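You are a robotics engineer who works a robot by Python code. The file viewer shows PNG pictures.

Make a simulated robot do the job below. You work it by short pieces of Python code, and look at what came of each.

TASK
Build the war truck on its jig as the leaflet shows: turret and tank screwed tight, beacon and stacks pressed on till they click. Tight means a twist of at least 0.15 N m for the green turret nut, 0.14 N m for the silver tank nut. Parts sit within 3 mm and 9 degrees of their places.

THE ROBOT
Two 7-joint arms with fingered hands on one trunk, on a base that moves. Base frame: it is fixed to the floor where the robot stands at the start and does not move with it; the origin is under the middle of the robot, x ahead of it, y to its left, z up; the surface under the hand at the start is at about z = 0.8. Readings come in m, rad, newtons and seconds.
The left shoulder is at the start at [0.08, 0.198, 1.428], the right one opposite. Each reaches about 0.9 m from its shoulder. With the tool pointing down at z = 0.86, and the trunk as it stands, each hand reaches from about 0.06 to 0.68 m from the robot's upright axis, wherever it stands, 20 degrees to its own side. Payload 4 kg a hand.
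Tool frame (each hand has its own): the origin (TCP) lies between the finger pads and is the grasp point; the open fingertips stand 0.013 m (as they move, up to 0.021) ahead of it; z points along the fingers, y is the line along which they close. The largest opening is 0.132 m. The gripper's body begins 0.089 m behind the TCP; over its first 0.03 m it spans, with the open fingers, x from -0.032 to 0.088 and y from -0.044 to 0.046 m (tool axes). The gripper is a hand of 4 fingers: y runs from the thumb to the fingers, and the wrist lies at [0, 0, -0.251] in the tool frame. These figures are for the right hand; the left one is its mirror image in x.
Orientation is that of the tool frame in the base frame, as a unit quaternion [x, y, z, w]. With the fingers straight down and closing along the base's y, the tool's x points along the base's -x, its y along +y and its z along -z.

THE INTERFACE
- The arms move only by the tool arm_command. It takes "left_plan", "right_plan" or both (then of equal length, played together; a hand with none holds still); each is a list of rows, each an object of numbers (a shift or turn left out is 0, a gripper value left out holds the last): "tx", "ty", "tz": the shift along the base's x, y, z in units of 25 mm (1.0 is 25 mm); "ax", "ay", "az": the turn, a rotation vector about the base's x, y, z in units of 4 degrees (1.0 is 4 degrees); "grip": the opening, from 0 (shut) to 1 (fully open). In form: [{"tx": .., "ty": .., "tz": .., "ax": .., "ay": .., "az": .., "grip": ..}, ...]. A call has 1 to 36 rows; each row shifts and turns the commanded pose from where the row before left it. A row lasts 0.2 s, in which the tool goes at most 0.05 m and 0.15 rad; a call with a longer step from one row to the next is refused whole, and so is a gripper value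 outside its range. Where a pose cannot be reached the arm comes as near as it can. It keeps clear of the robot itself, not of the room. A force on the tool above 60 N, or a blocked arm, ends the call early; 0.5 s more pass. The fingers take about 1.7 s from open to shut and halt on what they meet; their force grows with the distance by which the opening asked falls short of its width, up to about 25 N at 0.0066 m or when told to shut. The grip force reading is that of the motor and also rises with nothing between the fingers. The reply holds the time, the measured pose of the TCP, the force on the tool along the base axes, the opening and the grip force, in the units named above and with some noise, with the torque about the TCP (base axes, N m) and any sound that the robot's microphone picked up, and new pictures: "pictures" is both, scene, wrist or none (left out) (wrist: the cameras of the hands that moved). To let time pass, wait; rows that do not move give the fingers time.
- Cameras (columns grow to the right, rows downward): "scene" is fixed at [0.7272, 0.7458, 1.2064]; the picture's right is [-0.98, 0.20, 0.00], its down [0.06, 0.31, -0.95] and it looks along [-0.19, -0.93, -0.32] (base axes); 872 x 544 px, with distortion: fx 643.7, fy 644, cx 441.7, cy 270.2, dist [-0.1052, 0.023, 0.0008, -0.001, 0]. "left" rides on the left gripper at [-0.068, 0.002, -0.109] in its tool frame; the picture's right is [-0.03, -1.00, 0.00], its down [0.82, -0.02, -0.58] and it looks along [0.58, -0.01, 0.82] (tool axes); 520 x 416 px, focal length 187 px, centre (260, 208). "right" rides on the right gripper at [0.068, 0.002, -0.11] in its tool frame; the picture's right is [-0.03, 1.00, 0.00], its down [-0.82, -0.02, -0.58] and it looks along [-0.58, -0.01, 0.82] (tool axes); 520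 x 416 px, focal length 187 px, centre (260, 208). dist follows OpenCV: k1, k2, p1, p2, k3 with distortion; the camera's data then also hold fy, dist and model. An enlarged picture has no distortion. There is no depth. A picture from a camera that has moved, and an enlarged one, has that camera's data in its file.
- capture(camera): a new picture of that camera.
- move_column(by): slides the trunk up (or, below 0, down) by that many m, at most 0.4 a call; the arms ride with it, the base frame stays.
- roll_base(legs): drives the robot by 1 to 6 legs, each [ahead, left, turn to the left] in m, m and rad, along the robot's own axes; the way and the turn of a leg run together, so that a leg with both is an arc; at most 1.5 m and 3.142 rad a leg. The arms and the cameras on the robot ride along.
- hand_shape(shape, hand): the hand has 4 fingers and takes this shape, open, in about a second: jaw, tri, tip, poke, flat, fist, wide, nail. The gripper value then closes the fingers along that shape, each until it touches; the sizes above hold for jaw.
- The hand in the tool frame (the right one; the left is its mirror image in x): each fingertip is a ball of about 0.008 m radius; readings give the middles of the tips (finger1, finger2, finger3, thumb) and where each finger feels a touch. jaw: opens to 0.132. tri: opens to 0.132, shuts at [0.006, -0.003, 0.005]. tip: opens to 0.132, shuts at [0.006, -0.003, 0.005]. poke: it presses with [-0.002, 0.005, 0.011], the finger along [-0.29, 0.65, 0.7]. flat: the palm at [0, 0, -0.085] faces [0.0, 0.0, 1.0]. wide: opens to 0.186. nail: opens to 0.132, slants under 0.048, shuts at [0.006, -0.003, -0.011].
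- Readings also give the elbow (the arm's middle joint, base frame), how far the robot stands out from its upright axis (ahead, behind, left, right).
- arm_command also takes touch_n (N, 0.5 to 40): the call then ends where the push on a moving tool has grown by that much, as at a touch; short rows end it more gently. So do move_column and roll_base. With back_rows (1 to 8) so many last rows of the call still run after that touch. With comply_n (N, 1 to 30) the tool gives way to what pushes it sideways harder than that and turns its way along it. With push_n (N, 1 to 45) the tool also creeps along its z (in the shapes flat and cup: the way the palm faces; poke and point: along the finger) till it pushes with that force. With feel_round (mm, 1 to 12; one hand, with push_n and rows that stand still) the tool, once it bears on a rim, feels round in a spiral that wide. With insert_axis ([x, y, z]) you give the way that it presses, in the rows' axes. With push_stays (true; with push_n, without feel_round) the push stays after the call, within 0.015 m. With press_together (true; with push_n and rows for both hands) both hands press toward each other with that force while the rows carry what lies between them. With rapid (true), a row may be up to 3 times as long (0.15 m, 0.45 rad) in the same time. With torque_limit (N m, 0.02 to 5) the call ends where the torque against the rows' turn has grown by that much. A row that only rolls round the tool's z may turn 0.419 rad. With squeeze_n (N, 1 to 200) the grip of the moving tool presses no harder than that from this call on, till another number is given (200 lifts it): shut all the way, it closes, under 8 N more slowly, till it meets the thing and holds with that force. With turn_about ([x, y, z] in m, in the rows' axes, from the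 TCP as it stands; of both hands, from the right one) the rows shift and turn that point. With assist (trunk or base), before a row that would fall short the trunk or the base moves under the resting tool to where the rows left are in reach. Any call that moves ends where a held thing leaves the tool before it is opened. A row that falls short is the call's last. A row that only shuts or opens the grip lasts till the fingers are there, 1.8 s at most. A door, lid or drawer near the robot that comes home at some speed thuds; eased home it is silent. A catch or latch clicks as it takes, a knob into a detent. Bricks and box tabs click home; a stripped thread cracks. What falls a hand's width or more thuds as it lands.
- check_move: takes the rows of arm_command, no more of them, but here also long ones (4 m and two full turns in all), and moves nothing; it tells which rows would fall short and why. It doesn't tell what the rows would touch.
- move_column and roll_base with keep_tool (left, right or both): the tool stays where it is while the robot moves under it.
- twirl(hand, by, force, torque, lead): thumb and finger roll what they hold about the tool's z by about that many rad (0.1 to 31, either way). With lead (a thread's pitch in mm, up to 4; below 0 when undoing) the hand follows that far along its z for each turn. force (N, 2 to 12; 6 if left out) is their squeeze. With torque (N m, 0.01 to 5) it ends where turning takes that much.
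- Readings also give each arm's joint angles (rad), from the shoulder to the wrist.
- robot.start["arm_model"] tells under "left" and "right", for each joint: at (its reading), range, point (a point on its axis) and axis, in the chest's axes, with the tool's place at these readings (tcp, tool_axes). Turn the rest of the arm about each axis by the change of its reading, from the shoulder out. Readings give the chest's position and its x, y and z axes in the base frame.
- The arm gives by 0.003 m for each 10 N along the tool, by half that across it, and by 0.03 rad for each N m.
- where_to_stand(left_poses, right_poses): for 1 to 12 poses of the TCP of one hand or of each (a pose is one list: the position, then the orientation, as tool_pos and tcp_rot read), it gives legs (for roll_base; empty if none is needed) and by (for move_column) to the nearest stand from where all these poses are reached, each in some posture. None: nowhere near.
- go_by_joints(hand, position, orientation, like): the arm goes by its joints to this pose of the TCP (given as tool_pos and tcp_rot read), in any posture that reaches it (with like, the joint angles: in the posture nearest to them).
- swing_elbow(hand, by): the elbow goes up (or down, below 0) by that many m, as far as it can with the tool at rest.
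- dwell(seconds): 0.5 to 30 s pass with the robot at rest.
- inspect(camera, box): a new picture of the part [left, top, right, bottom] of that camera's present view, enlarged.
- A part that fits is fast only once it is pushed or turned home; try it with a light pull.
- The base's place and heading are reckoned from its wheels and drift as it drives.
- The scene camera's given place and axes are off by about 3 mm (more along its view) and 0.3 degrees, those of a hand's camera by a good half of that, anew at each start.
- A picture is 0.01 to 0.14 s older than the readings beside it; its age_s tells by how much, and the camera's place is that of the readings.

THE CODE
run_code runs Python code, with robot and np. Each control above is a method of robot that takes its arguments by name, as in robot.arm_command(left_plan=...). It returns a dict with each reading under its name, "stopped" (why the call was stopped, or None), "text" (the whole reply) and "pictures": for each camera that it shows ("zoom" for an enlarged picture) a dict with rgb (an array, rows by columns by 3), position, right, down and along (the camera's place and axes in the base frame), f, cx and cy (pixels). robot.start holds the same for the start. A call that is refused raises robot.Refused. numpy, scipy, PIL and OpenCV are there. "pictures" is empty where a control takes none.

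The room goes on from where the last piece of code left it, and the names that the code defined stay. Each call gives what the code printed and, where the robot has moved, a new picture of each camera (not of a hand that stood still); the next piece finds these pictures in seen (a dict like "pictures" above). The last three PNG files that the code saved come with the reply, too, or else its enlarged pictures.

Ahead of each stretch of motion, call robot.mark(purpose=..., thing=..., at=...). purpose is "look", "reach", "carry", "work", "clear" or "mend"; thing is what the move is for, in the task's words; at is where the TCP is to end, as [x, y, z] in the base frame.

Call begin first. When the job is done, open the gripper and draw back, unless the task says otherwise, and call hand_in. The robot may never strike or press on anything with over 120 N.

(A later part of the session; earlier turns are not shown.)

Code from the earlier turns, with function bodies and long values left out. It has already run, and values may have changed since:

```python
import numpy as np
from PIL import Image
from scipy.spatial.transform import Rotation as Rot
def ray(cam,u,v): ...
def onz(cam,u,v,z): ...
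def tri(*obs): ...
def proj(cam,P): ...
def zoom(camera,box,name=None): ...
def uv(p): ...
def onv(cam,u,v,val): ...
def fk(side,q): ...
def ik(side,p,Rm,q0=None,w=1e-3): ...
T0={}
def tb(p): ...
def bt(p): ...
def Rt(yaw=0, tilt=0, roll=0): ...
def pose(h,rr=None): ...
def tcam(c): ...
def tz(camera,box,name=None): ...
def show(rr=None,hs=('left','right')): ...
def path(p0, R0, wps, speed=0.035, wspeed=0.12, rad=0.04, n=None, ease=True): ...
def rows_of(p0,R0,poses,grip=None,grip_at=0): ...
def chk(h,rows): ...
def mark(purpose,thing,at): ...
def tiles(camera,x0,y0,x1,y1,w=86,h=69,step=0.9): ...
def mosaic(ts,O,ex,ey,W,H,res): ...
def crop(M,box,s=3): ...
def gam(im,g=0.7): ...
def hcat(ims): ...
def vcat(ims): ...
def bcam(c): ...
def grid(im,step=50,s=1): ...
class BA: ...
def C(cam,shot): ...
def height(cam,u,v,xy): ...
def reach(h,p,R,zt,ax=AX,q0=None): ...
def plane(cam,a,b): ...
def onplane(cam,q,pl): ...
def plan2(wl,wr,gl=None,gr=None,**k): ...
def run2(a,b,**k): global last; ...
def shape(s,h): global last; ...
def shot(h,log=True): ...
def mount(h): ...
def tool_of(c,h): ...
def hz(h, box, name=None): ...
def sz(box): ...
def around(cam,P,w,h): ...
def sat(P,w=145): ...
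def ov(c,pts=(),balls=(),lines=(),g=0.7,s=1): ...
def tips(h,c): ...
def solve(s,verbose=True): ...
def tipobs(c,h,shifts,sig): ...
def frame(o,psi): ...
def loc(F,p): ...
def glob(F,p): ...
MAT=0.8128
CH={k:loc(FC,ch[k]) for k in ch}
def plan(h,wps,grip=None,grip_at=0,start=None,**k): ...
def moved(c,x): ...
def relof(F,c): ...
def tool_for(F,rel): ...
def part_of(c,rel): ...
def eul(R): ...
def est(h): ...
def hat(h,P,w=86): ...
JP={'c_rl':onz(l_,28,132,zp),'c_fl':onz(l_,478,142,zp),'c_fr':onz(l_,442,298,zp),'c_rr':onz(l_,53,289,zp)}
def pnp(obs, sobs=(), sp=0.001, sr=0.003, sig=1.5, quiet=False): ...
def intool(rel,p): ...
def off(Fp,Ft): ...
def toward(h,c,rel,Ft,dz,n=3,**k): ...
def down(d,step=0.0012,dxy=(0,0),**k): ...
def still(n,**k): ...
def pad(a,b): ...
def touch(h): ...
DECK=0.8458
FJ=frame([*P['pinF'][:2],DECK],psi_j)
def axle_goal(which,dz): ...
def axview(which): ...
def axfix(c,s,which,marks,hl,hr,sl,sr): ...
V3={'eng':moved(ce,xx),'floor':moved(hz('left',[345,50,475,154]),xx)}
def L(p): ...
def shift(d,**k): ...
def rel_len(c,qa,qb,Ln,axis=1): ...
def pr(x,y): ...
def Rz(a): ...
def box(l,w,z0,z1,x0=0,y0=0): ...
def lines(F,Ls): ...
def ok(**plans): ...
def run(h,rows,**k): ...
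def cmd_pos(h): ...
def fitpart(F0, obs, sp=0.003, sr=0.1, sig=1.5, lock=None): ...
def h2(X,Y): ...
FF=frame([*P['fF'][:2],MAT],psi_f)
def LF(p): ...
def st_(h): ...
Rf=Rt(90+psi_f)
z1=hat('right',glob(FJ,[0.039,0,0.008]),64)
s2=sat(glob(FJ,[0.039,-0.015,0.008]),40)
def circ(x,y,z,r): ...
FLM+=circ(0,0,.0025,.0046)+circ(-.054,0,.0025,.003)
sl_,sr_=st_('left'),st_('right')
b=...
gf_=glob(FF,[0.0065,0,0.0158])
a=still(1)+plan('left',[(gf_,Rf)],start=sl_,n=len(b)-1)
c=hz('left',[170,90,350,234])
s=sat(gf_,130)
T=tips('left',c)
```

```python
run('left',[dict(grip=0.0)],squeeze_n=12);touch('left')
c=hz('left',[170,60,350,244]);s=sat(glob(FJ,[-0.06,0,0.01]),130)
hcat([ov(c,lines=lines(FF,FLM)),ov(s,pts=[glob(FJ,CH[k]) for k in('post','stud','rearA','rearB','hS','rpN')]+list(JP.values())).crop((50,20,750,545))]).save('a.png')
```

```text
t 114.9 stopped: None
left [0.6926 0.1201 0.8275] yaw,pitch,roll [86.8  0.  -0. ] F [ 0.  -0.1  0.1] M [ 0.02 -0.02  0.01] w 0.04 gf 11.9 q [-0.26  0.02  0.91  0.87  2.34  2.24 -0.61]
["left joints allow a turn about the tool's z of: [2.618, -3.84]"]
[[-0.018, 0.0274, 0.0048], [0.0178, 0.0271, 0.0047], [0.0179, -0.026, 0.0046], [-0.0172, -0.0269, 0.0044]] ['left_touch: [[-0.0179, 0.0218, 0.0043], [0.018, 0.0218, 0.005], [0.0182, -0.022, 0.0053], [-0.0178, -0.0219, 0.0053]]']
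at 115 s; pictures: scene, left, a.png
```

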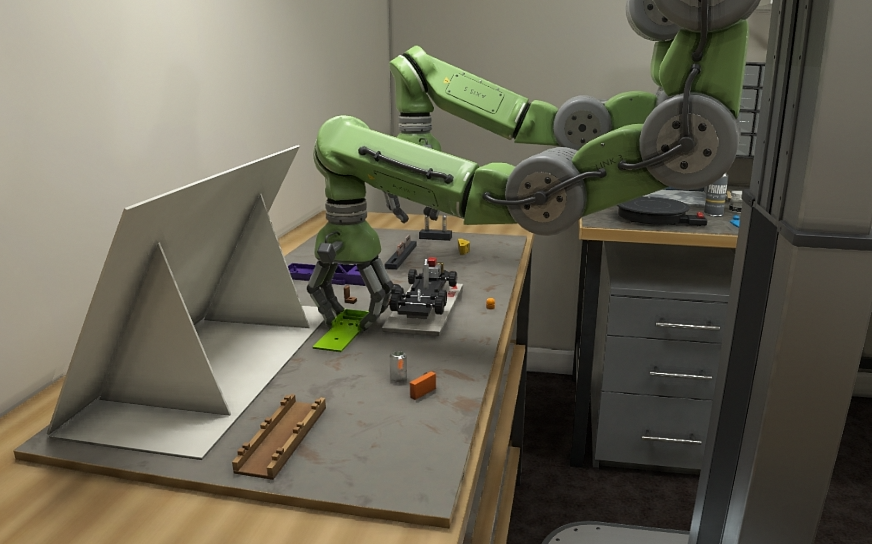

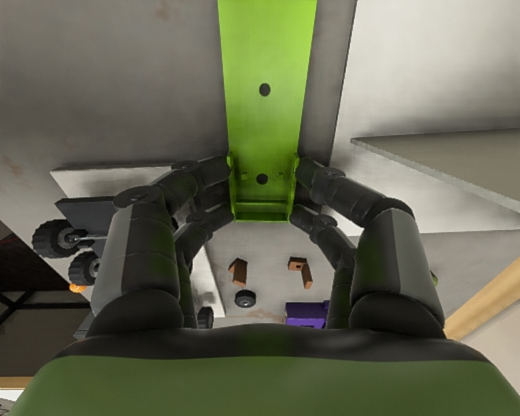

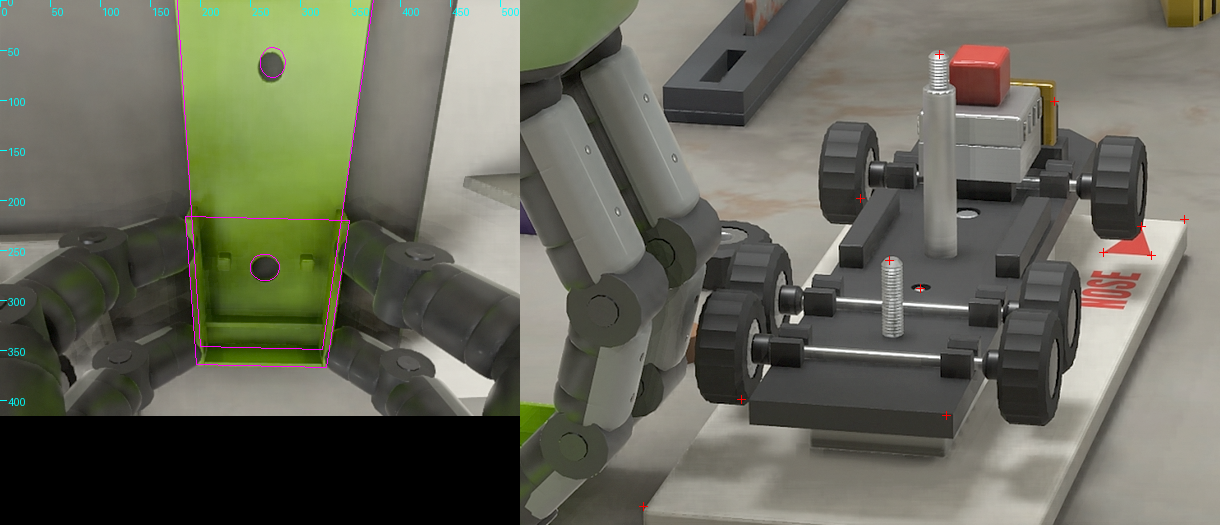

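```python
FJ0=FJ;psi_j=1.39;FJ=frame(FJ0[0]+[0.0004,0,0],psi_j)
Fp=fitpart(FF,[(c,(0,0,2.5),None,(265,269)),(c,(-54,0,2.5),None,(271,67)),(c,(-80,-21.8,2.5),(-30,-21.8,2.5),(179,20)),(c,(-80,21.8,2.5),(-30,21.8,2.5),(369,20))],sp=[.003,.003,.0005],sr=[.003,.003,.05]);off(Fp,FF)
rel=relof(Fp,c)
Ft=frame(glob(FJ,[-0.0301,0,0.0058]),psi_j);pt,Rg=tool_for(Ft,rel);print(pt,eul(Rg))
sl_=st_('left');p0=sl_[0]
mark('carry','floor',pt)
rows=plan('left',[(p0+[0.001,0,0.095],None),(pt+[0,0,0.064],Rg),(pt+[0,0,0.049],None)],start=sl_,rad=[0.02,0.008],speed=0.025)
run('left',rows);touch('left')
c=hz('left',[170,30,350,244]);s=sat(glob(FJ,[-0.06,0,0.045]),130);Fp=part_of(c,rel)
chp=[glob(FJ,CH[k]) for k in('post','stud','rearA','rearB','hS')]
hcat([ov(c,lines=lines(Fp,FLM),pts=chp+list(JP.values()),s=2).crop((200,0,840,832)),ov(s,lines=lines(Fp,FLM),pts=chp).crop((150,0,750,545))]).save('a.png')
```

```text
fit res [-0.2  0.7  0.9 -0.4 -1.   0.3]
part vs place: mm [ 0.8   0.04 -0.21] deg [ 0.   -0.01  0.2 ]
[0.5969 0.0268 0.8661] [91.3  -0.04  0.  ]
t 117.8 stopped: None
left [0.5989 0.029  0.9154] yaw,pitch,roll [91.2 -0.2  0. ] F [ 0.2 -0.6 -0.4] M [0.05 0.02 0.02] w 0.04 gf 11.9 q [-0.54 -0.26  1.28  0.99  1.99  2.7  -0.6 ]
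["left joints allow a turn about the tool's z of: [2.618, -3.665]"]
[[-0.018, 0.0274, 0.0048], [0.0178, 0.0271, 0.0047], [0.0179, -0.026, 0.0046], [-0.0172, -0.0269, 0.0044]] ['left_touch: [[-0.0184, 0.0216, 0.0049], [0.0171, 0.0221, 0.0056], [0.0171, -0.0219, 0.0047], [-0.0179, -0.0215, 0.0055]]']
at 118 s; pictures: scene, left, a.png
```

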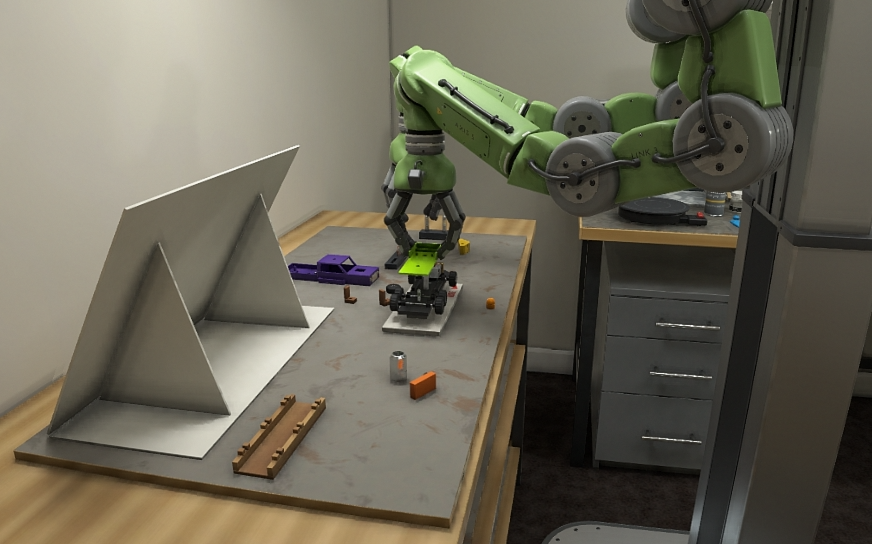

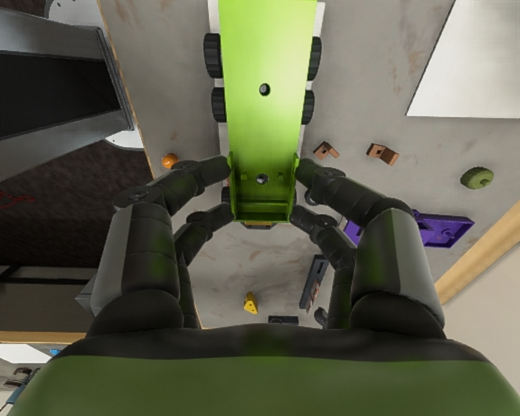

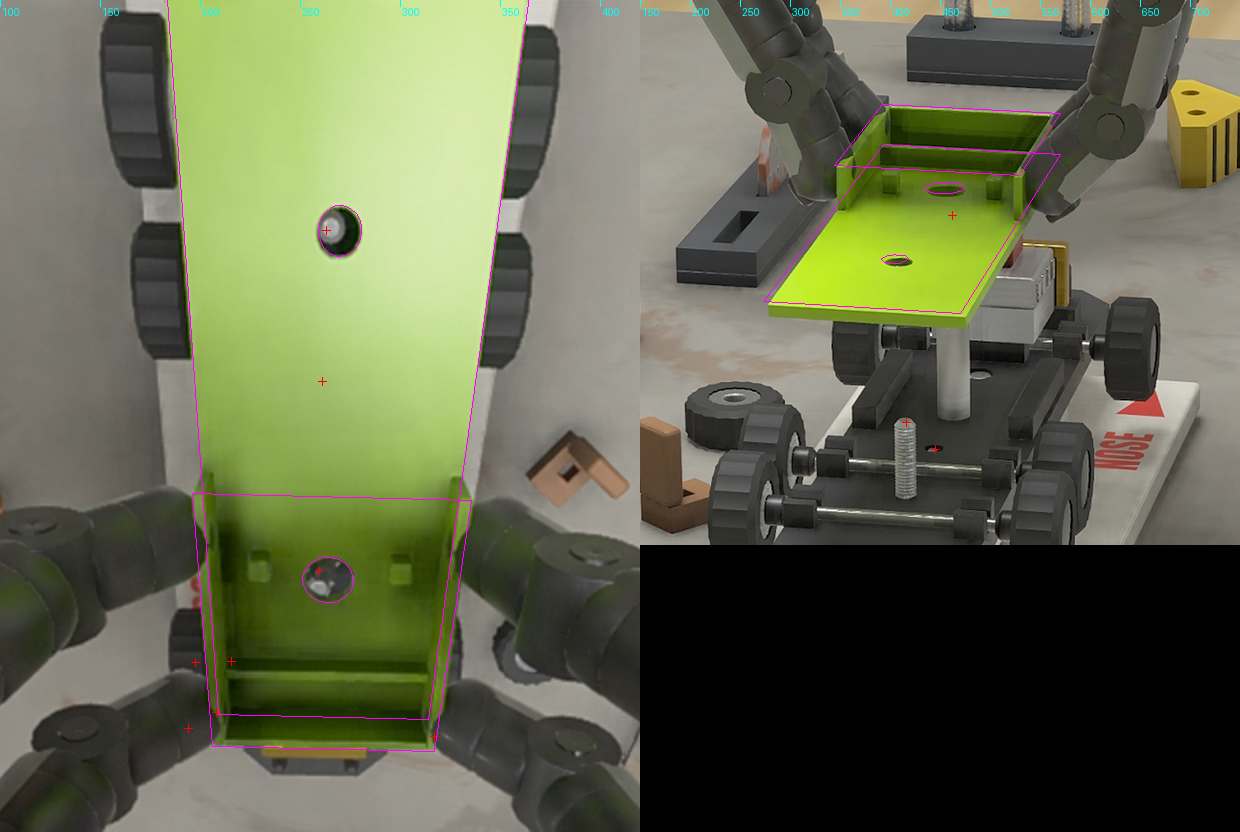

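```python
x=pnp([(c,[(glob(FJ,CH['stud']),(265,114.5)),(glob(FJ,CH['noseB']),(230,388)),(glob(FJ,CH['noseA']),(281.5,388.5))])],
 [(s,[(intool(rel,p),q) for p,q in [([0,0,.0025],(456,190)),([-.054,0,.0025],(407,261)),([-.0875,.0218,.0025],(279,305)),([-.0875,-.0218,.0025],(475,316))]])],sig=1)
cc=moved(c,x);Fp=part_of(cc,rel);off(Fp,Ft);print(cc['tp'],cmd_pos('left'))
V3['seats3']=moved(hz('left',[300,120,410,208]),x);V3['nut3']=moved(hz('left',[434,145,520,214]),x)
z1=hat('left',Fp[0],40);ov(moved(z1,x),pts=[glob(FJ,CH['post'])],g=0.6).save('a.png')
```

```text
pnp [-0.4 -0.1 -0.7  0.4  0.1  4.8] res [ 0.2  0.3  5.2 -1.2 -3.4 -0.6  0.5  0.5  1.1  0.8 -1.8 -0.7 -0.4 -0.3]
part vs place: mm [-1.54  1.04 48.7 ] deg [ 0.06 -0.04  0.24]
[0.5979 0.0284 0.9148] [0.597 0.027 0.915]
at 118 s; pictures: scene, a.png
```

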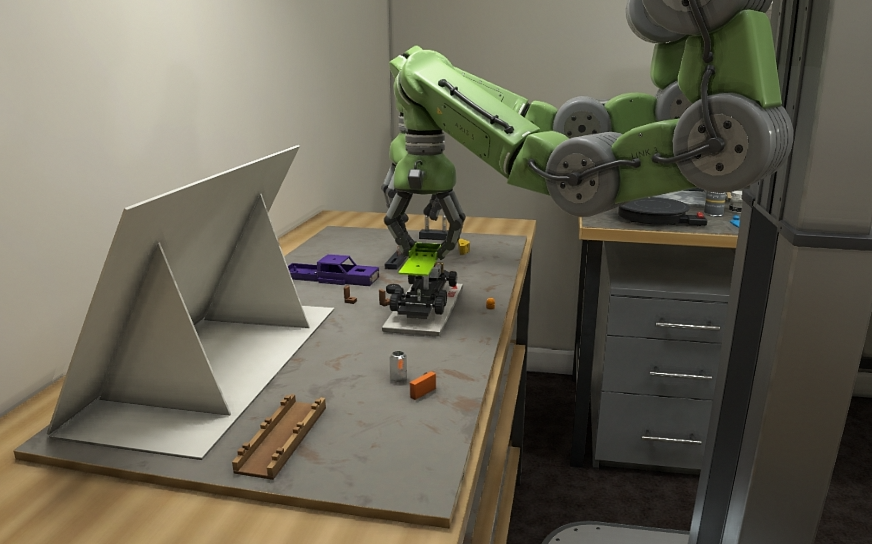

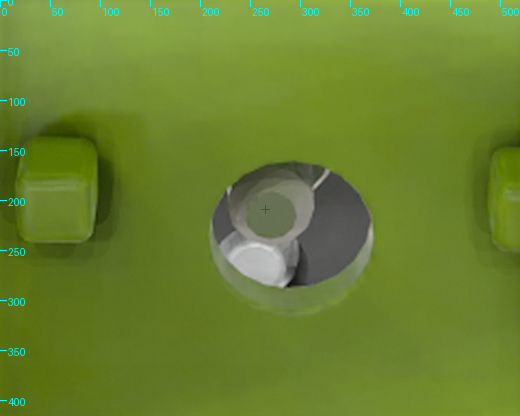

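```python
run('left',[shift([-0.0007,-0.0011,-0.002]),shift([0,0,-0.003]),shift([0,0,-0.003]),shift([0,0,-0.0015])])
z1=hat('left',Fp[0]-[0,0,0.009],40);z2=hat('left',glob(Fp,[-0.054,0,-0.009]),40)
hcat([ov(z1,g=0.6),ov(z2,g=0.6)]).save('a.png')
```

```text
t 119.0 stopped: None
left [0.595  0.027  0.9062] yaw,pitch,roll [91.2 -0.1 -0.1] F [ 0.1  0.2 -0.5] M [-0.04  0.01 -0.01] w 0.04 gf 11.4 q [-0.54 -0.28  1.3   0.96  2.07  2.61 -0.51]
["left joints allow a turn about the tool's z of: [2.618, -3.665]"]
at 119 s; pictures: scene, left, a.png
```

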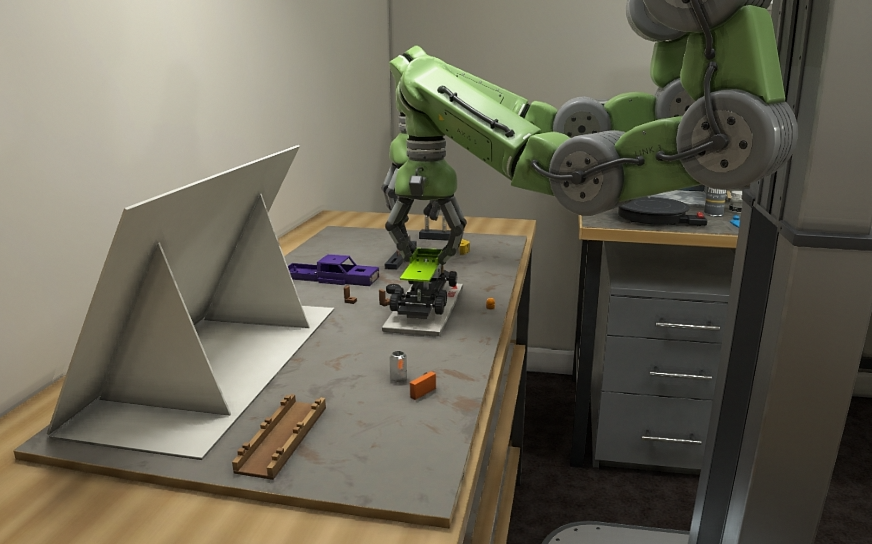

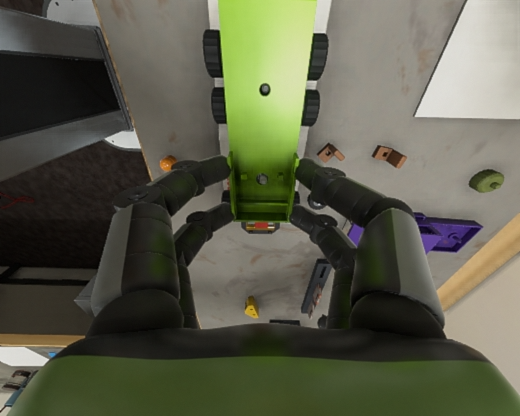

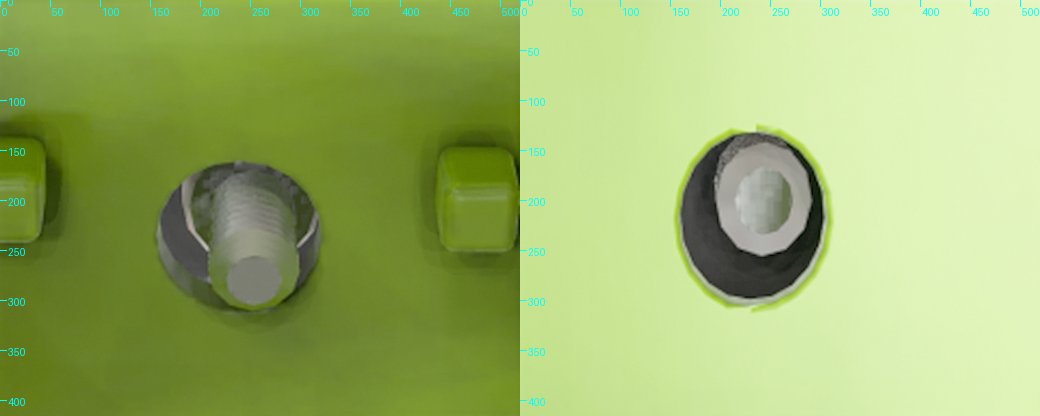

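```python
s=sat(glob(FJ,[-0.06,0,0.04]),100)
Fq=part_of(z1,rel);print(L(Fq[0]),proj(z1,glob(Fq,[0,0,.0025])),proj(z2,glob(Fq,[-.054,0,.0025])))
zt=Fq[0][2]+0.0025
print('hole',L(onz(z1,239,237,zt)),'post',L(onz(z1,254,280,DECK+0.0504)),'hole2',L(onz(z2,233,217,zt)),'stud',L(onz(z2,243,200,DECK+0.0182)))
ov(s,lines=lines(Fq,FLM),pts=chp,s=2).crop((500,200,1300,800)).save('a.png')
```

```text
[-30.2  -1.9  45.3] [234.9523 237.8354] [236.3519 213.8892]
hole [-30.3  -1.7  47.8] post [-29.   -0.9  50.4] hole2 [-84.1  -2.   47.8] stud [-83.3  -0.9  18.2]
at 119 s; pictures: a.png
```

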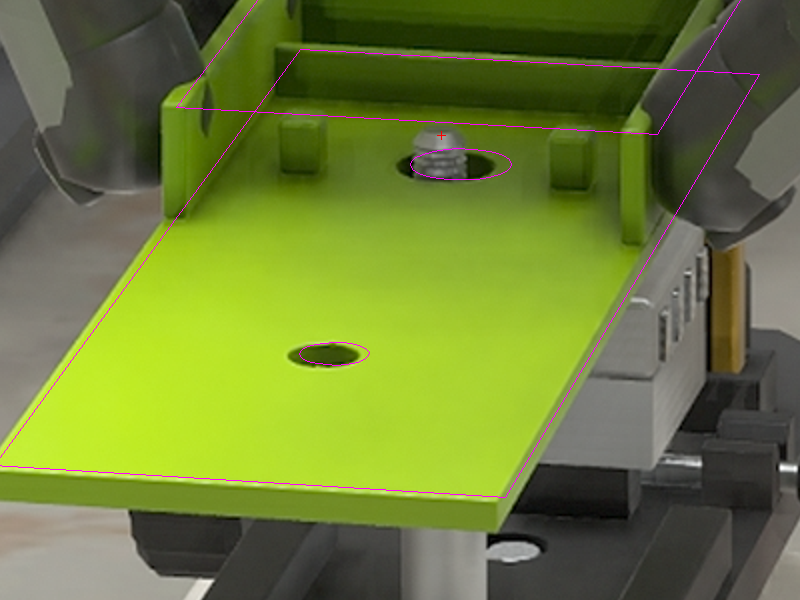

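```python
rows=[shift([0.0008,-0.0009,-0.0005])]+down(0.006,step=0.0015)+down(0.018,step=0.0036)+down(0.0165,step=0.002)
run('left',rows,touch_n=4);touch('left')
c=hz('left',[170,30,350,244]);s=sat(glob(FJ,[-0.06,0,0.015]),130)
hcat([ov(c),ov(s,lines=lines(Ft,FLM)).crop((150,0,750,545))]).save('a.png')
```

```text
t 122.2 stopped: stopped in row 14 (left hand): the force on the tool changed by as much as was asked; the commanded pose now lies on the row's line, as far along as the tool got
left [0.5974 0.0235 0.8785] yaw,pitch,roll [91.4 -0.1  0.1] F [-1.3  2.6 -1.1] M [0.02 0.02 0.  ] w 0.04 gf 12.3 q [-0.54 -0.25  1.18  1.01  2.14  2.52 -0.44]
["left joints allow a turn about the tool's z of: [2.793, -3.665]", "stopped in row 14 (left hand): the force on the tool changed by as much as was asked; the commanded pose now lies on the row's line, as far along as the tool got"]
[[-0.018, 0.0274, 0.0048], [0.0178, 0.0271, 0.0047], [0.0179, -0.026, 0.0046], [-0.0172, -0.0269, 0.0044]] ['left_touch: [[-0.0177, 0.0232, 0.0053], [0.0175, 0.0221, 0.0058], [0.0179, -0.0222, 0.0046], [-0.0182, -0.0216, 0.0043]]']
at 122 s; pictures: scene, left, a.png
```

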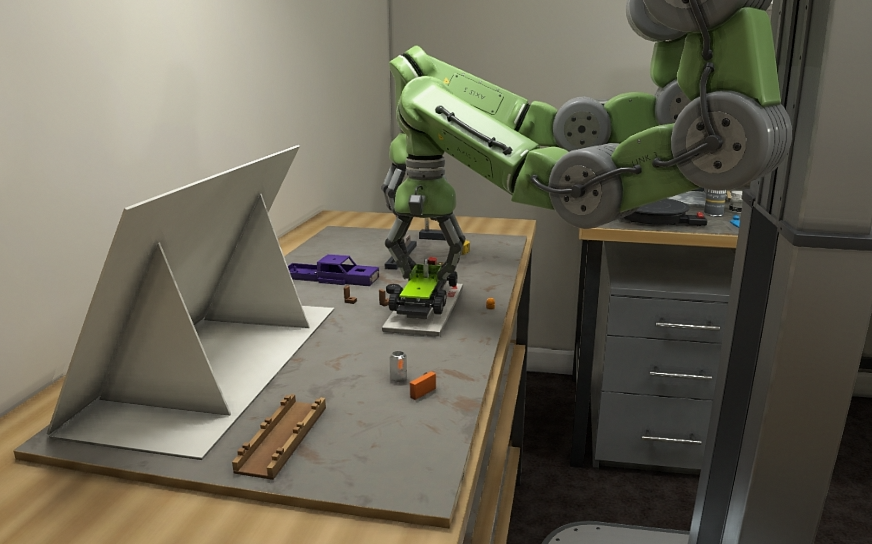

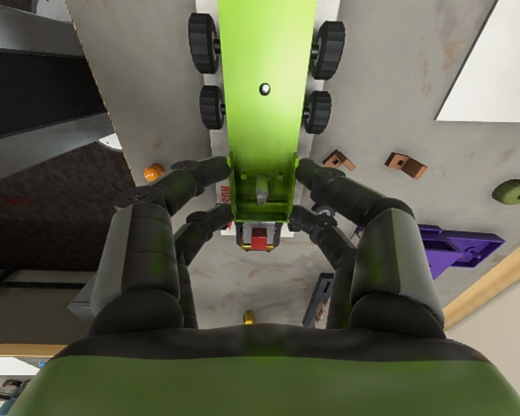

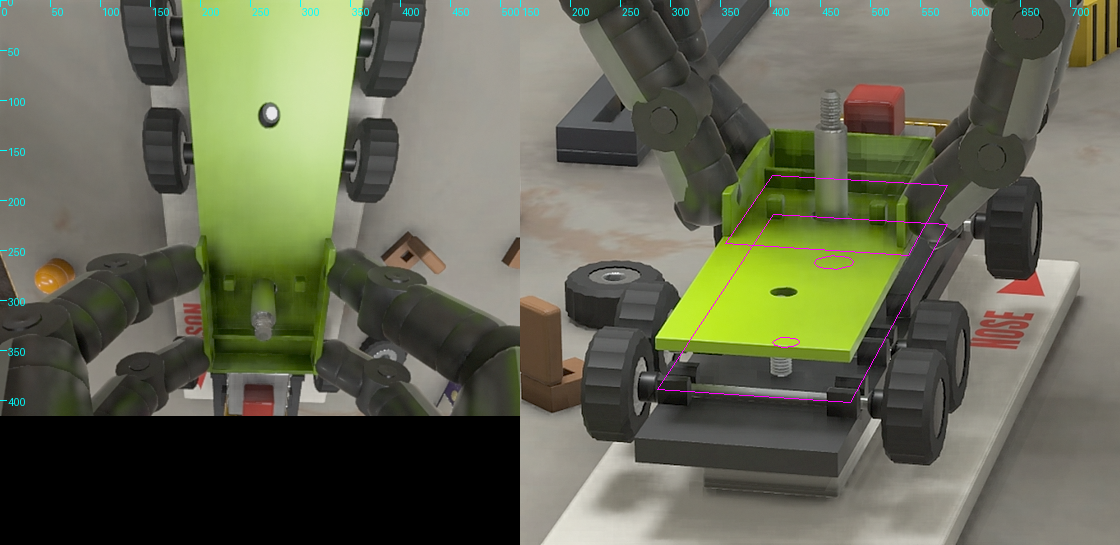

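```python
print(cmd_pos('left'))
run('left',[shift([-0.0004,0.0013,0])]+down(0.014,step=0.0014),touch_n=5);touch('left')
s=sat(glob(FJ,[-0.06,0,0.015]),130)
ov(s,lines=lines(Ft,FLM)).crop((150,50,750,520)).save('a.png')
```

```text
[0.597  0.0252 0.8783]
t 124.6 stopped: None
left [0.597  0.0265 0.8677] yaw,pitch,roll [91.4 -0.2 -0.1] F [ 0.4 -1.1  2.4] M [-0.02  0.01 -0.02] w 0.04 gf 12.4 q [-0.54 -0.25  1.13  1.04  2.17  2.48 -0.41]
["left joints allow a turn about the tool's z of: [2.793, -3.665]"]
[[-0.018, 0.0274, 0.0048], [0.0178, 0.0271, 0.0047], [0.0179, -0.026, 0.0046], [-0.0172, -0.0269, 0.0044]] ['left_touch: [[-0.0186, 0.0228, 0.005], [0.0172, 0.0224, 0.0048], [0.0175, -0.0221, 0.0051], [-0.0179, -0.0219, 0.005]]']
at 125 s; pictures: scene, left, a.png
```

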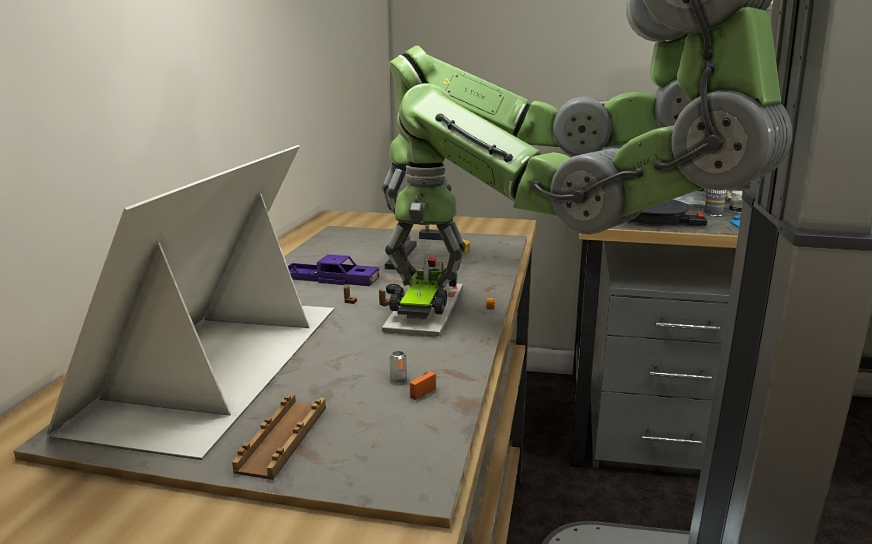

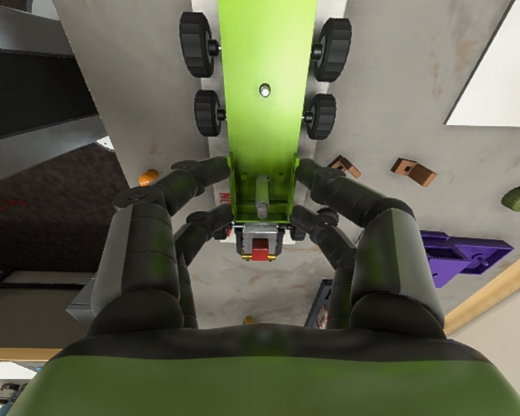

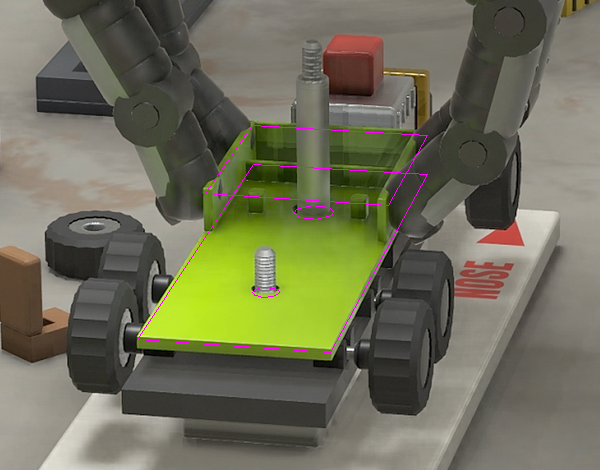

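```python
sd=sz([375,340,455,405]);l0=C(tcam(T0['left'][3]),'L0')
vcat([ov(sd,g=0.9).crop((100,0,800,545)),hcat([ov(l0,g=0.9).crop((0,0,400,416)),ov(V3['tank_raw'],g=0.9)])]).save('a.png')
```

```text
at 125 s; pictures: a.png
```

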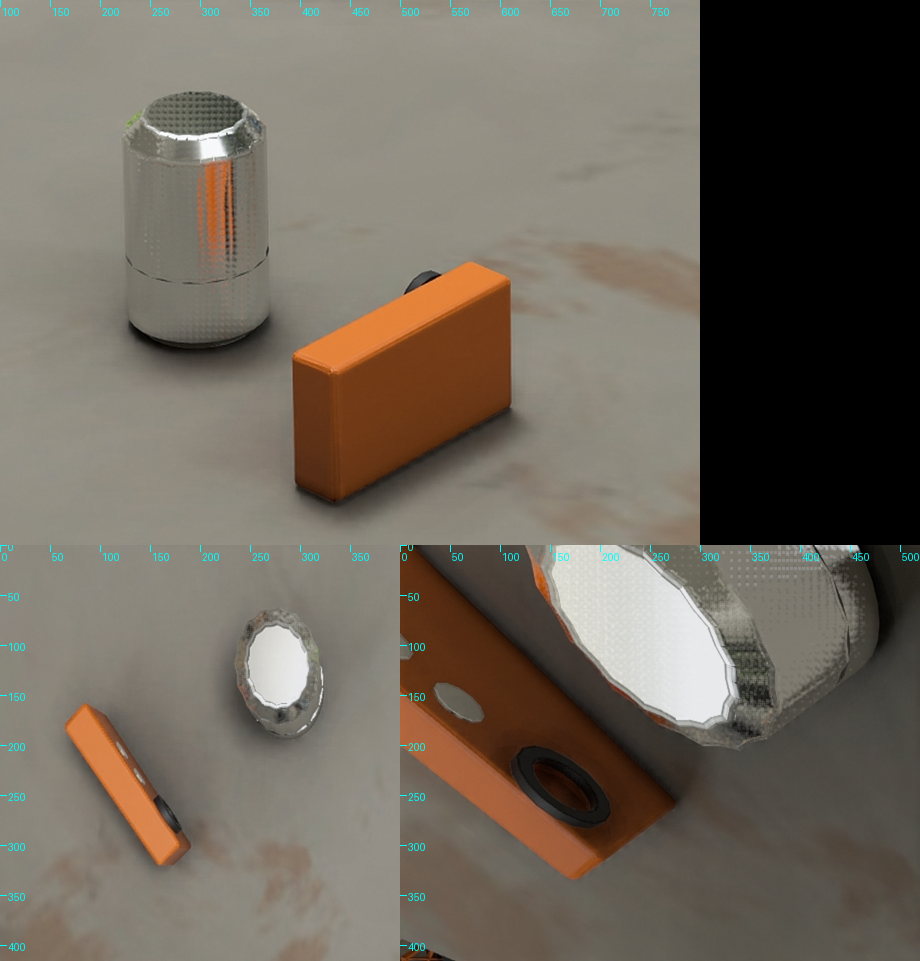

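```python
D={}
for k,a,b in [('a',(393,356),(85,159)),('b',(436,373),(65,178)),('c',(611,279),(163,322)),('d',(570,262),(181,303))]:
    D[k],e_=tri((sd,*a),(l0,*b));print(k,D[k],e_)
print(height(sd,436,503,D['b']),height(sd,611,406,D['c']))
TK,e_=tri((sd,295,114),(l0,279,121));print('tank top',TK,e_,height(sd,297,316,TK),'dia',np.linalg.norm(height(sd,224,200,TK)-height(sd,368,200,TK)))
DC=np.mean(list(D.values()),0);d=(D['c']+D['d']-D['a']-D['b'])/2;print(DC,np.linalg.norm(d),np.linalg.norm(D['a']-D['b']))
# steering wheel is at the left (+y) end
psi_d=np.degrees(np.arctan2(d[1],d[0]));print(psi_d)
Image.new('RGB',(8,8)).save('a.png')
```

```text
a [0.5517 0.3185 0.834 ] [0.0004, 0.0004]
b [0.545  0.3224 0.8341] [0.001, 0.001]
c [0.5261 0.289  0.8336] [0.0002, 0.0002]
d [0.5329 0.2855 0.8339] [0.0, 0.0]
[0.5444 0.3222 0.8132] [0.526  0.2889 0.8127]
tank top [0.5787 0.2721 0.8472] [0.0005, 0.0005] [0.5787 0.2721 0.813 ] dia 0.02177582059067192
[0.5389 0.3038 0.8339] 0.03819907386334573 0.0076761369056484036
-119.5914476085772
at 125 s; pictures: a.png
```

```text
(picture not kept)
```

```python
far=np.array([0.018,0,0.005]);LEAN=15
Rd=Rz(psi_d)@Rt(270,0,-LEAN);gd=DC-[0,0,0.0035]-Rd@far
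sl_=st_('left');p0=sl_[0]
rows=[dict(grip=0.41)]+plan('left',[(p0+[0,0,0.065],None),(gd+[0,0,0.075],Rd),(gd+[0,0,0.018],None)],start=sl_,rad=0.03,speed=0.035,grip=0.39,grip_at=5)
print(len(rows),ok(left_plan=rows))
FDt=frame(glob(FJ,[-0.0057,0,0.0083]),psi_j);Rdt=Rz(psi_j)@Rt(270,0,-LEAN);pdt=FDt[0]+[0,0,0.0175]-Rdt@far
r2=rows_of(gd+[0,0,0.018],Rd,path(gd+[0,0,0.018],Rd,[(gd,None),(gd+[0,0,0.09],None),(pdt+[-0.03,0.02,0.06],Rdt),(pdt+[0,0,0.04],None),(pdt,None)],n=36-len(rows),rad=0.001,ease=False))
print(robot.check_move(left_plan=rows+r2)['text'])
```

```text
CHECK: left hand would fall short: row 9, 10, 12 (row 9: joint 3, 6 at its end (1 is at the shoulder); short by 0.011 m and 0.035 rad; another posture of the arm reaches the last pose; with assist the robot looks for a place from which the rows are in reach)
left fingertips at the last pose, as now bent (base frame): [[0.571, 0.082, 0.858], [0.593, 0.055, 0.849], [0.636, 0.088, 0.849], [0.614, 0.116, 0.858]]
15 False
left hand would fall short: row 9, 10, 12, 18, 19, 20, 22 (row 9: joint 3, 6 at its end (1 is at the shoulder); short by 0.011 m and 0.035 rad; another posture of the arm reaches the last pose; with assist the robot looks for a place from which the rows are in reach)
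left fingertips at the last pose, as now bent (base frame): [[0.568, -0.265, 0.881], [0.58, -0.233, 0.872], [0.529, -0.213, 0.872], [0.517, -0.245, 0.881]]
at 125 s; pictures: scene
```

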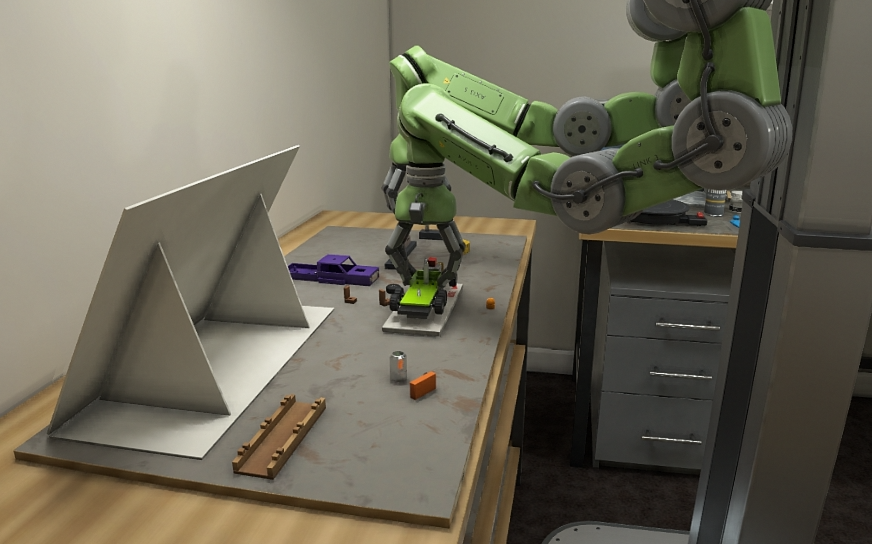

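```python
Ru=Rz(psi_d)@Rt(270,0,-3)
rows=[dict(grip=0.41)]+plan('left',[(p0+[0,0,0.065],None),(gd+[0,-0.015,0.07],Ru),(gd+[0,0,0.016],Rd)],start=sl_,rad=0.03,speed=0.035,grip=0.39,grip_at=5)
mark('reach','dashboard',gd)
run('left',rows)
c=hat('left',DC,130);s=sat(DC+[0,0,0.005],120);T=tips('left',c)
hcat([ov(c,balls=[(t_,0.008) for t_ in T],pts=list(D.values())),ov(s,balls=[(t_,0.008) for t_ in T],pts=list(D.values())).crop((150,50,750,466))]).save('a.png')
```

```text
CHECK: left hand would fall short: row 13 (row 13: the arm would meet the robot's body; short by 0.029 m and 0.105 rad; another posture of the arm reaches the last pose; with assist the robot looks for a place from which the rows are in reach)
left fingertips at the last pose, as now bent (base frame): [[0.57, 0.082, 0.857], [0.592, 0.055, 0.847], [0.635, 0.088, 0.847], [0.614, 0.116, 0.856]]
Traceback (most recent call last):
  File "code91", line 5, in <module>
    run('left',rows)
    ~~~^^^^^^^^^^^^^
  File "code62", line 8, in run
    if any(any(abs(r.get(a,0))>1e-9 for a in('tx','ty','tz','ax','ay','az')) for r in rows) and not ok(**{h+'_plan':rows}): raise RuntimeError('not in reach')
                                                                                                                            ^^^^^^^^^^^^^^^^^^^^^^^^^^^^^^^^^^
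RuntimeError: not in reach
at 125 s; pictures: scene
```

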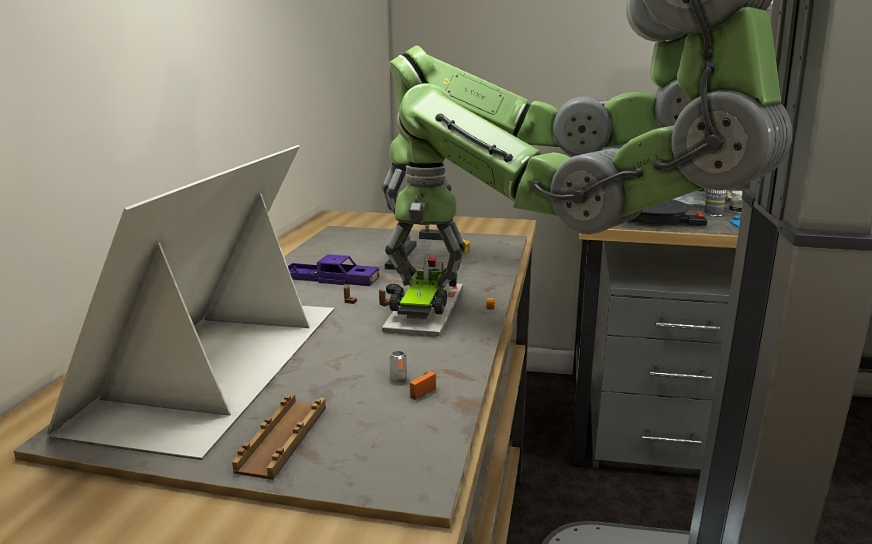

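```python
mark('clear','floor',p0+[0,0,0.06])
run('left',[dict(grip=0.41)])
last=robot.move_column(by=0.06);show()
sl_=st_('left');p0=sl_[0]
rows=plan('left',[(gd+[0,-0.015,0.075],Rz(psi_d)@Rt(270,0,-6)),(gd+[0,0,0.016],Rd)],start=sl_,rad=0.035,speed=0.035,grip=0.39)
mark('reach','dashboard',gd)
run('left',rows)
c=hat('left',DC,130);s=sat(DC+[0,0,0.005],120);T=tips('left',c)
hcat([ov(c,balls=[(t_,0.008) for t_ in T],pts=list(D.values())),ov(s,balls=[(t_,0.008) for t_ in T],pts=list(D.values())).crop((150,50,750,466))]).save('a.png')
```

```text
t 125.8 stopped: None
left [0.5961 0.0273 0.8651] yaw,pitch,roll [91.2 -0.1 -0.1] F [ 0.4  0.4 -0.4] M [-0.01 -0.   -0.01] w 0.0541 gf 0.0 q [-0.54 -0.25  1.13  1.04  2.18  2.47 -0.4 ]
["left joints allow a turn about the tool's z of: [2.793, -3.665]"]
t 127.1 stopped: None
left [0.5975 0.0275 0.9245] yaw,pitch,roll [91.4 -0.1 -0.1] F [ 0.3  0.1 -0.2] M [-0.    0.01  0.05] w 0.0541 gf 0.0 q [-0.54 -0.25  1.14  1.03  2.18  2.47 -0.4 ]
right [ 0.6591 -0.1616  0.9833] yaw,pitch,roll [-60.1   0.   -0. ] F [0.2 0.8 0.1] M [0.01 0.   0.01] w 0.0395 gf 0.1 q [ 0.01 -0.3   1.44  0.83  2.09  2.59  1.56]
t 130.3 stopped: None
left [0.5244 0.3129 0.854 ] yaw,pitch,roll [149.4  13.1   7.3] F [ 0.  -0.3  1. ] M [-0.02  0.01 -0.02] w 0.0516 gf 0.0 q [ 0.13 -0.53  1.09  1.18  1.96  2.55 -0.15]
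["left joints allow a turn about the tool's z of: [2.618, -3.316]"]
at 130 s; pictures: scene, right, left, a.png
```

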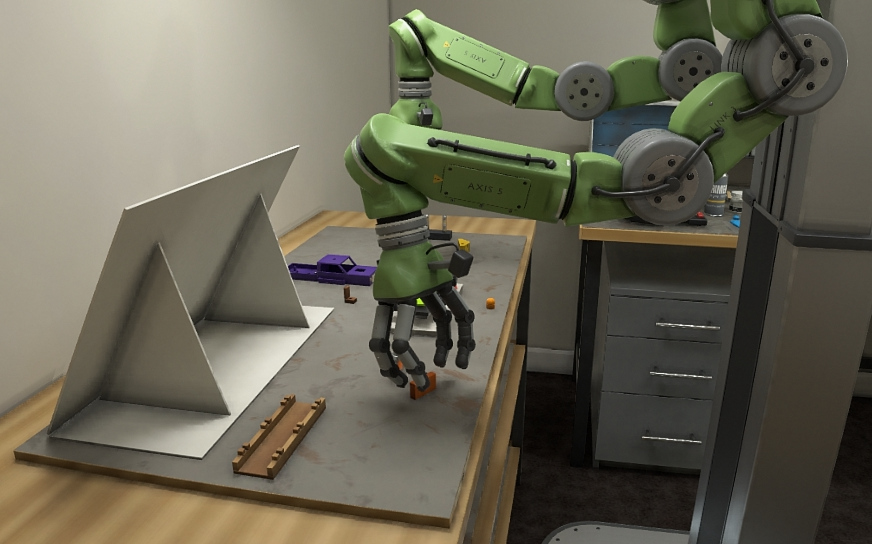

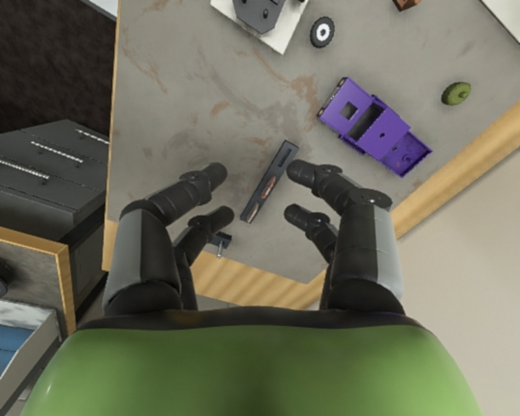

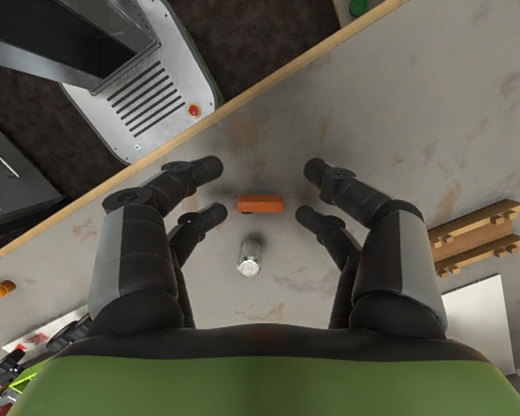

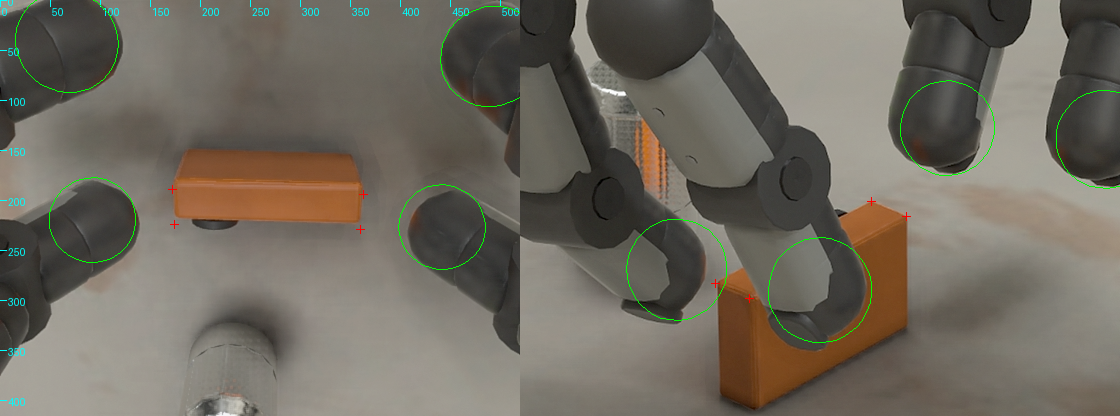

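```python
x=pnp([(c,[(D['c'],(175,181)),(D['b'],(361,185)),(D['d'],(176,218)),(D['a'],(360,222))])],sp=0.0015)
cc=moved(c,x);dd=DC-[0,0,0.0035]-cc['tR']@far-cc['tp'];print(dd)
run('left',[shift([dd[0],dd[1],dd[2]*0.3]),shift([0,0,dd[2]*0.45]),shift([0,0,dd[2]*0.25]),dict(grip=0.24)],squeeze_n=10);touch('left')
c=hat('left',DC,110);T=tips('left',c);ov(c,balls=[(t_,0.008) for t_ in T],pts=list(D.values())).save('a.png')
```

```text
pnp [ 0.9 -0.4  2.1  0.1 -0.1 -0.5] res [-1.2  0.5  1.7  1.6 -0.1 -1.2 -0.2 -0.5]
[-0.0004 -0.0003 -0.0158]
t 132.7 stopped: None
left [0.524  0.314  0.8408] yaw,pitch,roll [149.4  13.1   7.3] F [-0.1 -0.4  0.7] M [-0.02  0.   -0.03] w 0.031 gf 0.0 q [ 0.13 -0.5   1.03  1.2   2.    2.49 -0.1 ]
["left joints allow a turn about the tool's z of: [2.793, -3.316]"]
[[-0.0175, 0.0189, 0.0041], [0.0181, 0.0258, 0.0061], [0.0182, -0.0254, 0.0056], [-0.0183, -0.0228, 0.0053]] ['left_touch: [-, [0.0173, 0.0189, 0.0066], [0.0176, -0.0208, 0.0064], -]']
at 133 s; pictures: scene, left, a.png
```

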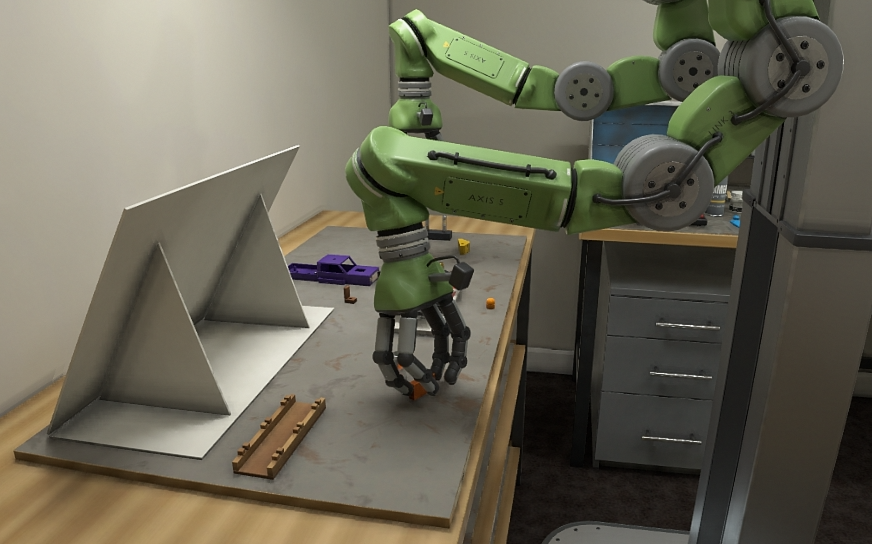

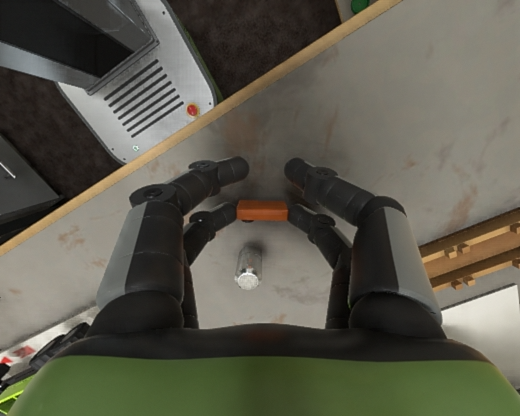

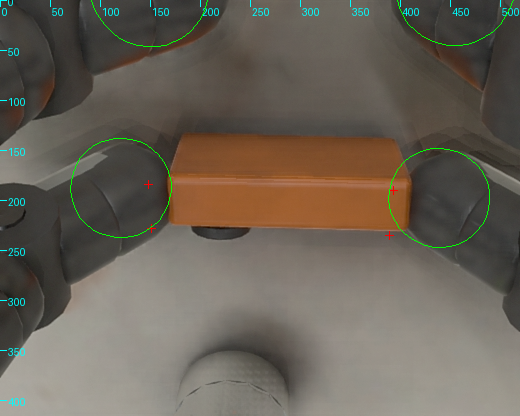

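```python
FD=frame([*DC[:2],MAT],psi_d);tw,tl,th=4.1,19.1,21.1
Fp=fitpart(FD,[(c,(tw,tl,th-.3),None,(170,176)),(c,(tw,-tl,th-.3),None,(411,181)),(c,(-tw+.3,tl,th),None,(171,223)),(c,(-tw+.3,-tl,th),None,(409,231)),(c,(tw,tl,0.3),None,(181,134)),(c,(tw,-tl,0.3),None,(399,139))],sp=[.004,.004,.001],sr=[.004,.004,.05]);off(Fp,FD)
rel=relof(Fp,c);print(rel[0])
Ft=FDt;pt,Rg=tool_for(Ft,rel);print(pt,eul(Rg))
sl_=st_('left');p0=sl_[0]
Rm=Rot.from_rotvec(Rot.from_matrix(Rg@sl_[1].T).as_rotvec()*0.12).as_matrix()@sl_[1]
mark('carry','dashboard',pt)
rows=plan('left',[(p0+[0,-0.005,0.085],Rm),(pt+[-0.005,0.0,0.062],Rg),(pt+[0,0,0.0135],None)],start=sl_,rad=[0.025,0.012],speed=0.03,wspeed=0.14)
print(len(rows));run('left',rows);touch('left')
DM=box(.0082,.0382,0,.0211);FFt=frame(glob(FJ,[-0.0301,0,0.0058]),psi_j)
c=hat('left',Ft[0]+[0,0,0.012],120);s=sat(Ft[0]+[0,0,0.015],100);Fp=part_of(c,rel)
hcat([ov(c,lines=lines(Fp,DM)+lines(FFt,FLM),s=2).crop((150,0,900,832)),ov(s,lines=lines(Fp,DM)+lines(FFt,FLM),s=2).crop((550,200,1200,1032))]).save('a.png')
```

```text
fit res [-0.9 -0.2  1.9  0.7 -1.2 -0.2  0.3 -2.4  2.   0.7 -1.9  1. ]
part vs place: mm [ 1.12 -3.03 -0.11] deg [-0.   -0.06 -0.01]
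[ 0.0232 -0.0015  0.0229]
[ 0.5994 -0.007   0.8822] [-88.89  -0.62 -14.83]
20
t 137.2 stopped: None
left [ 0.5997 -0.0071  0.8982] yaw,pitch,roll [-88.7  -0.4 -14.9] F [ 0.1 -1.4  0.5] M [0.   0.   0.01] w 0.0318 gf 0.1 q [-0.47 -0.    0.47  1.55  2.47  2.4   2.81]
["left joints allow a turn about the tool's z of: [5.934, -0.175]"]
[[-0.0186, 0.0238, 0.0048], [0.018, 0.025, 0.0054], [0.0176, -0.0254, 0.0057], [-0.0179, -0.025, 0.005]] ['left_touch: [-, [0.0186, 0.0186, 0.0057], [0.0173, -0.0189, 0.0059], -]']
at 137 s; pictures: scene, left, a.png
```

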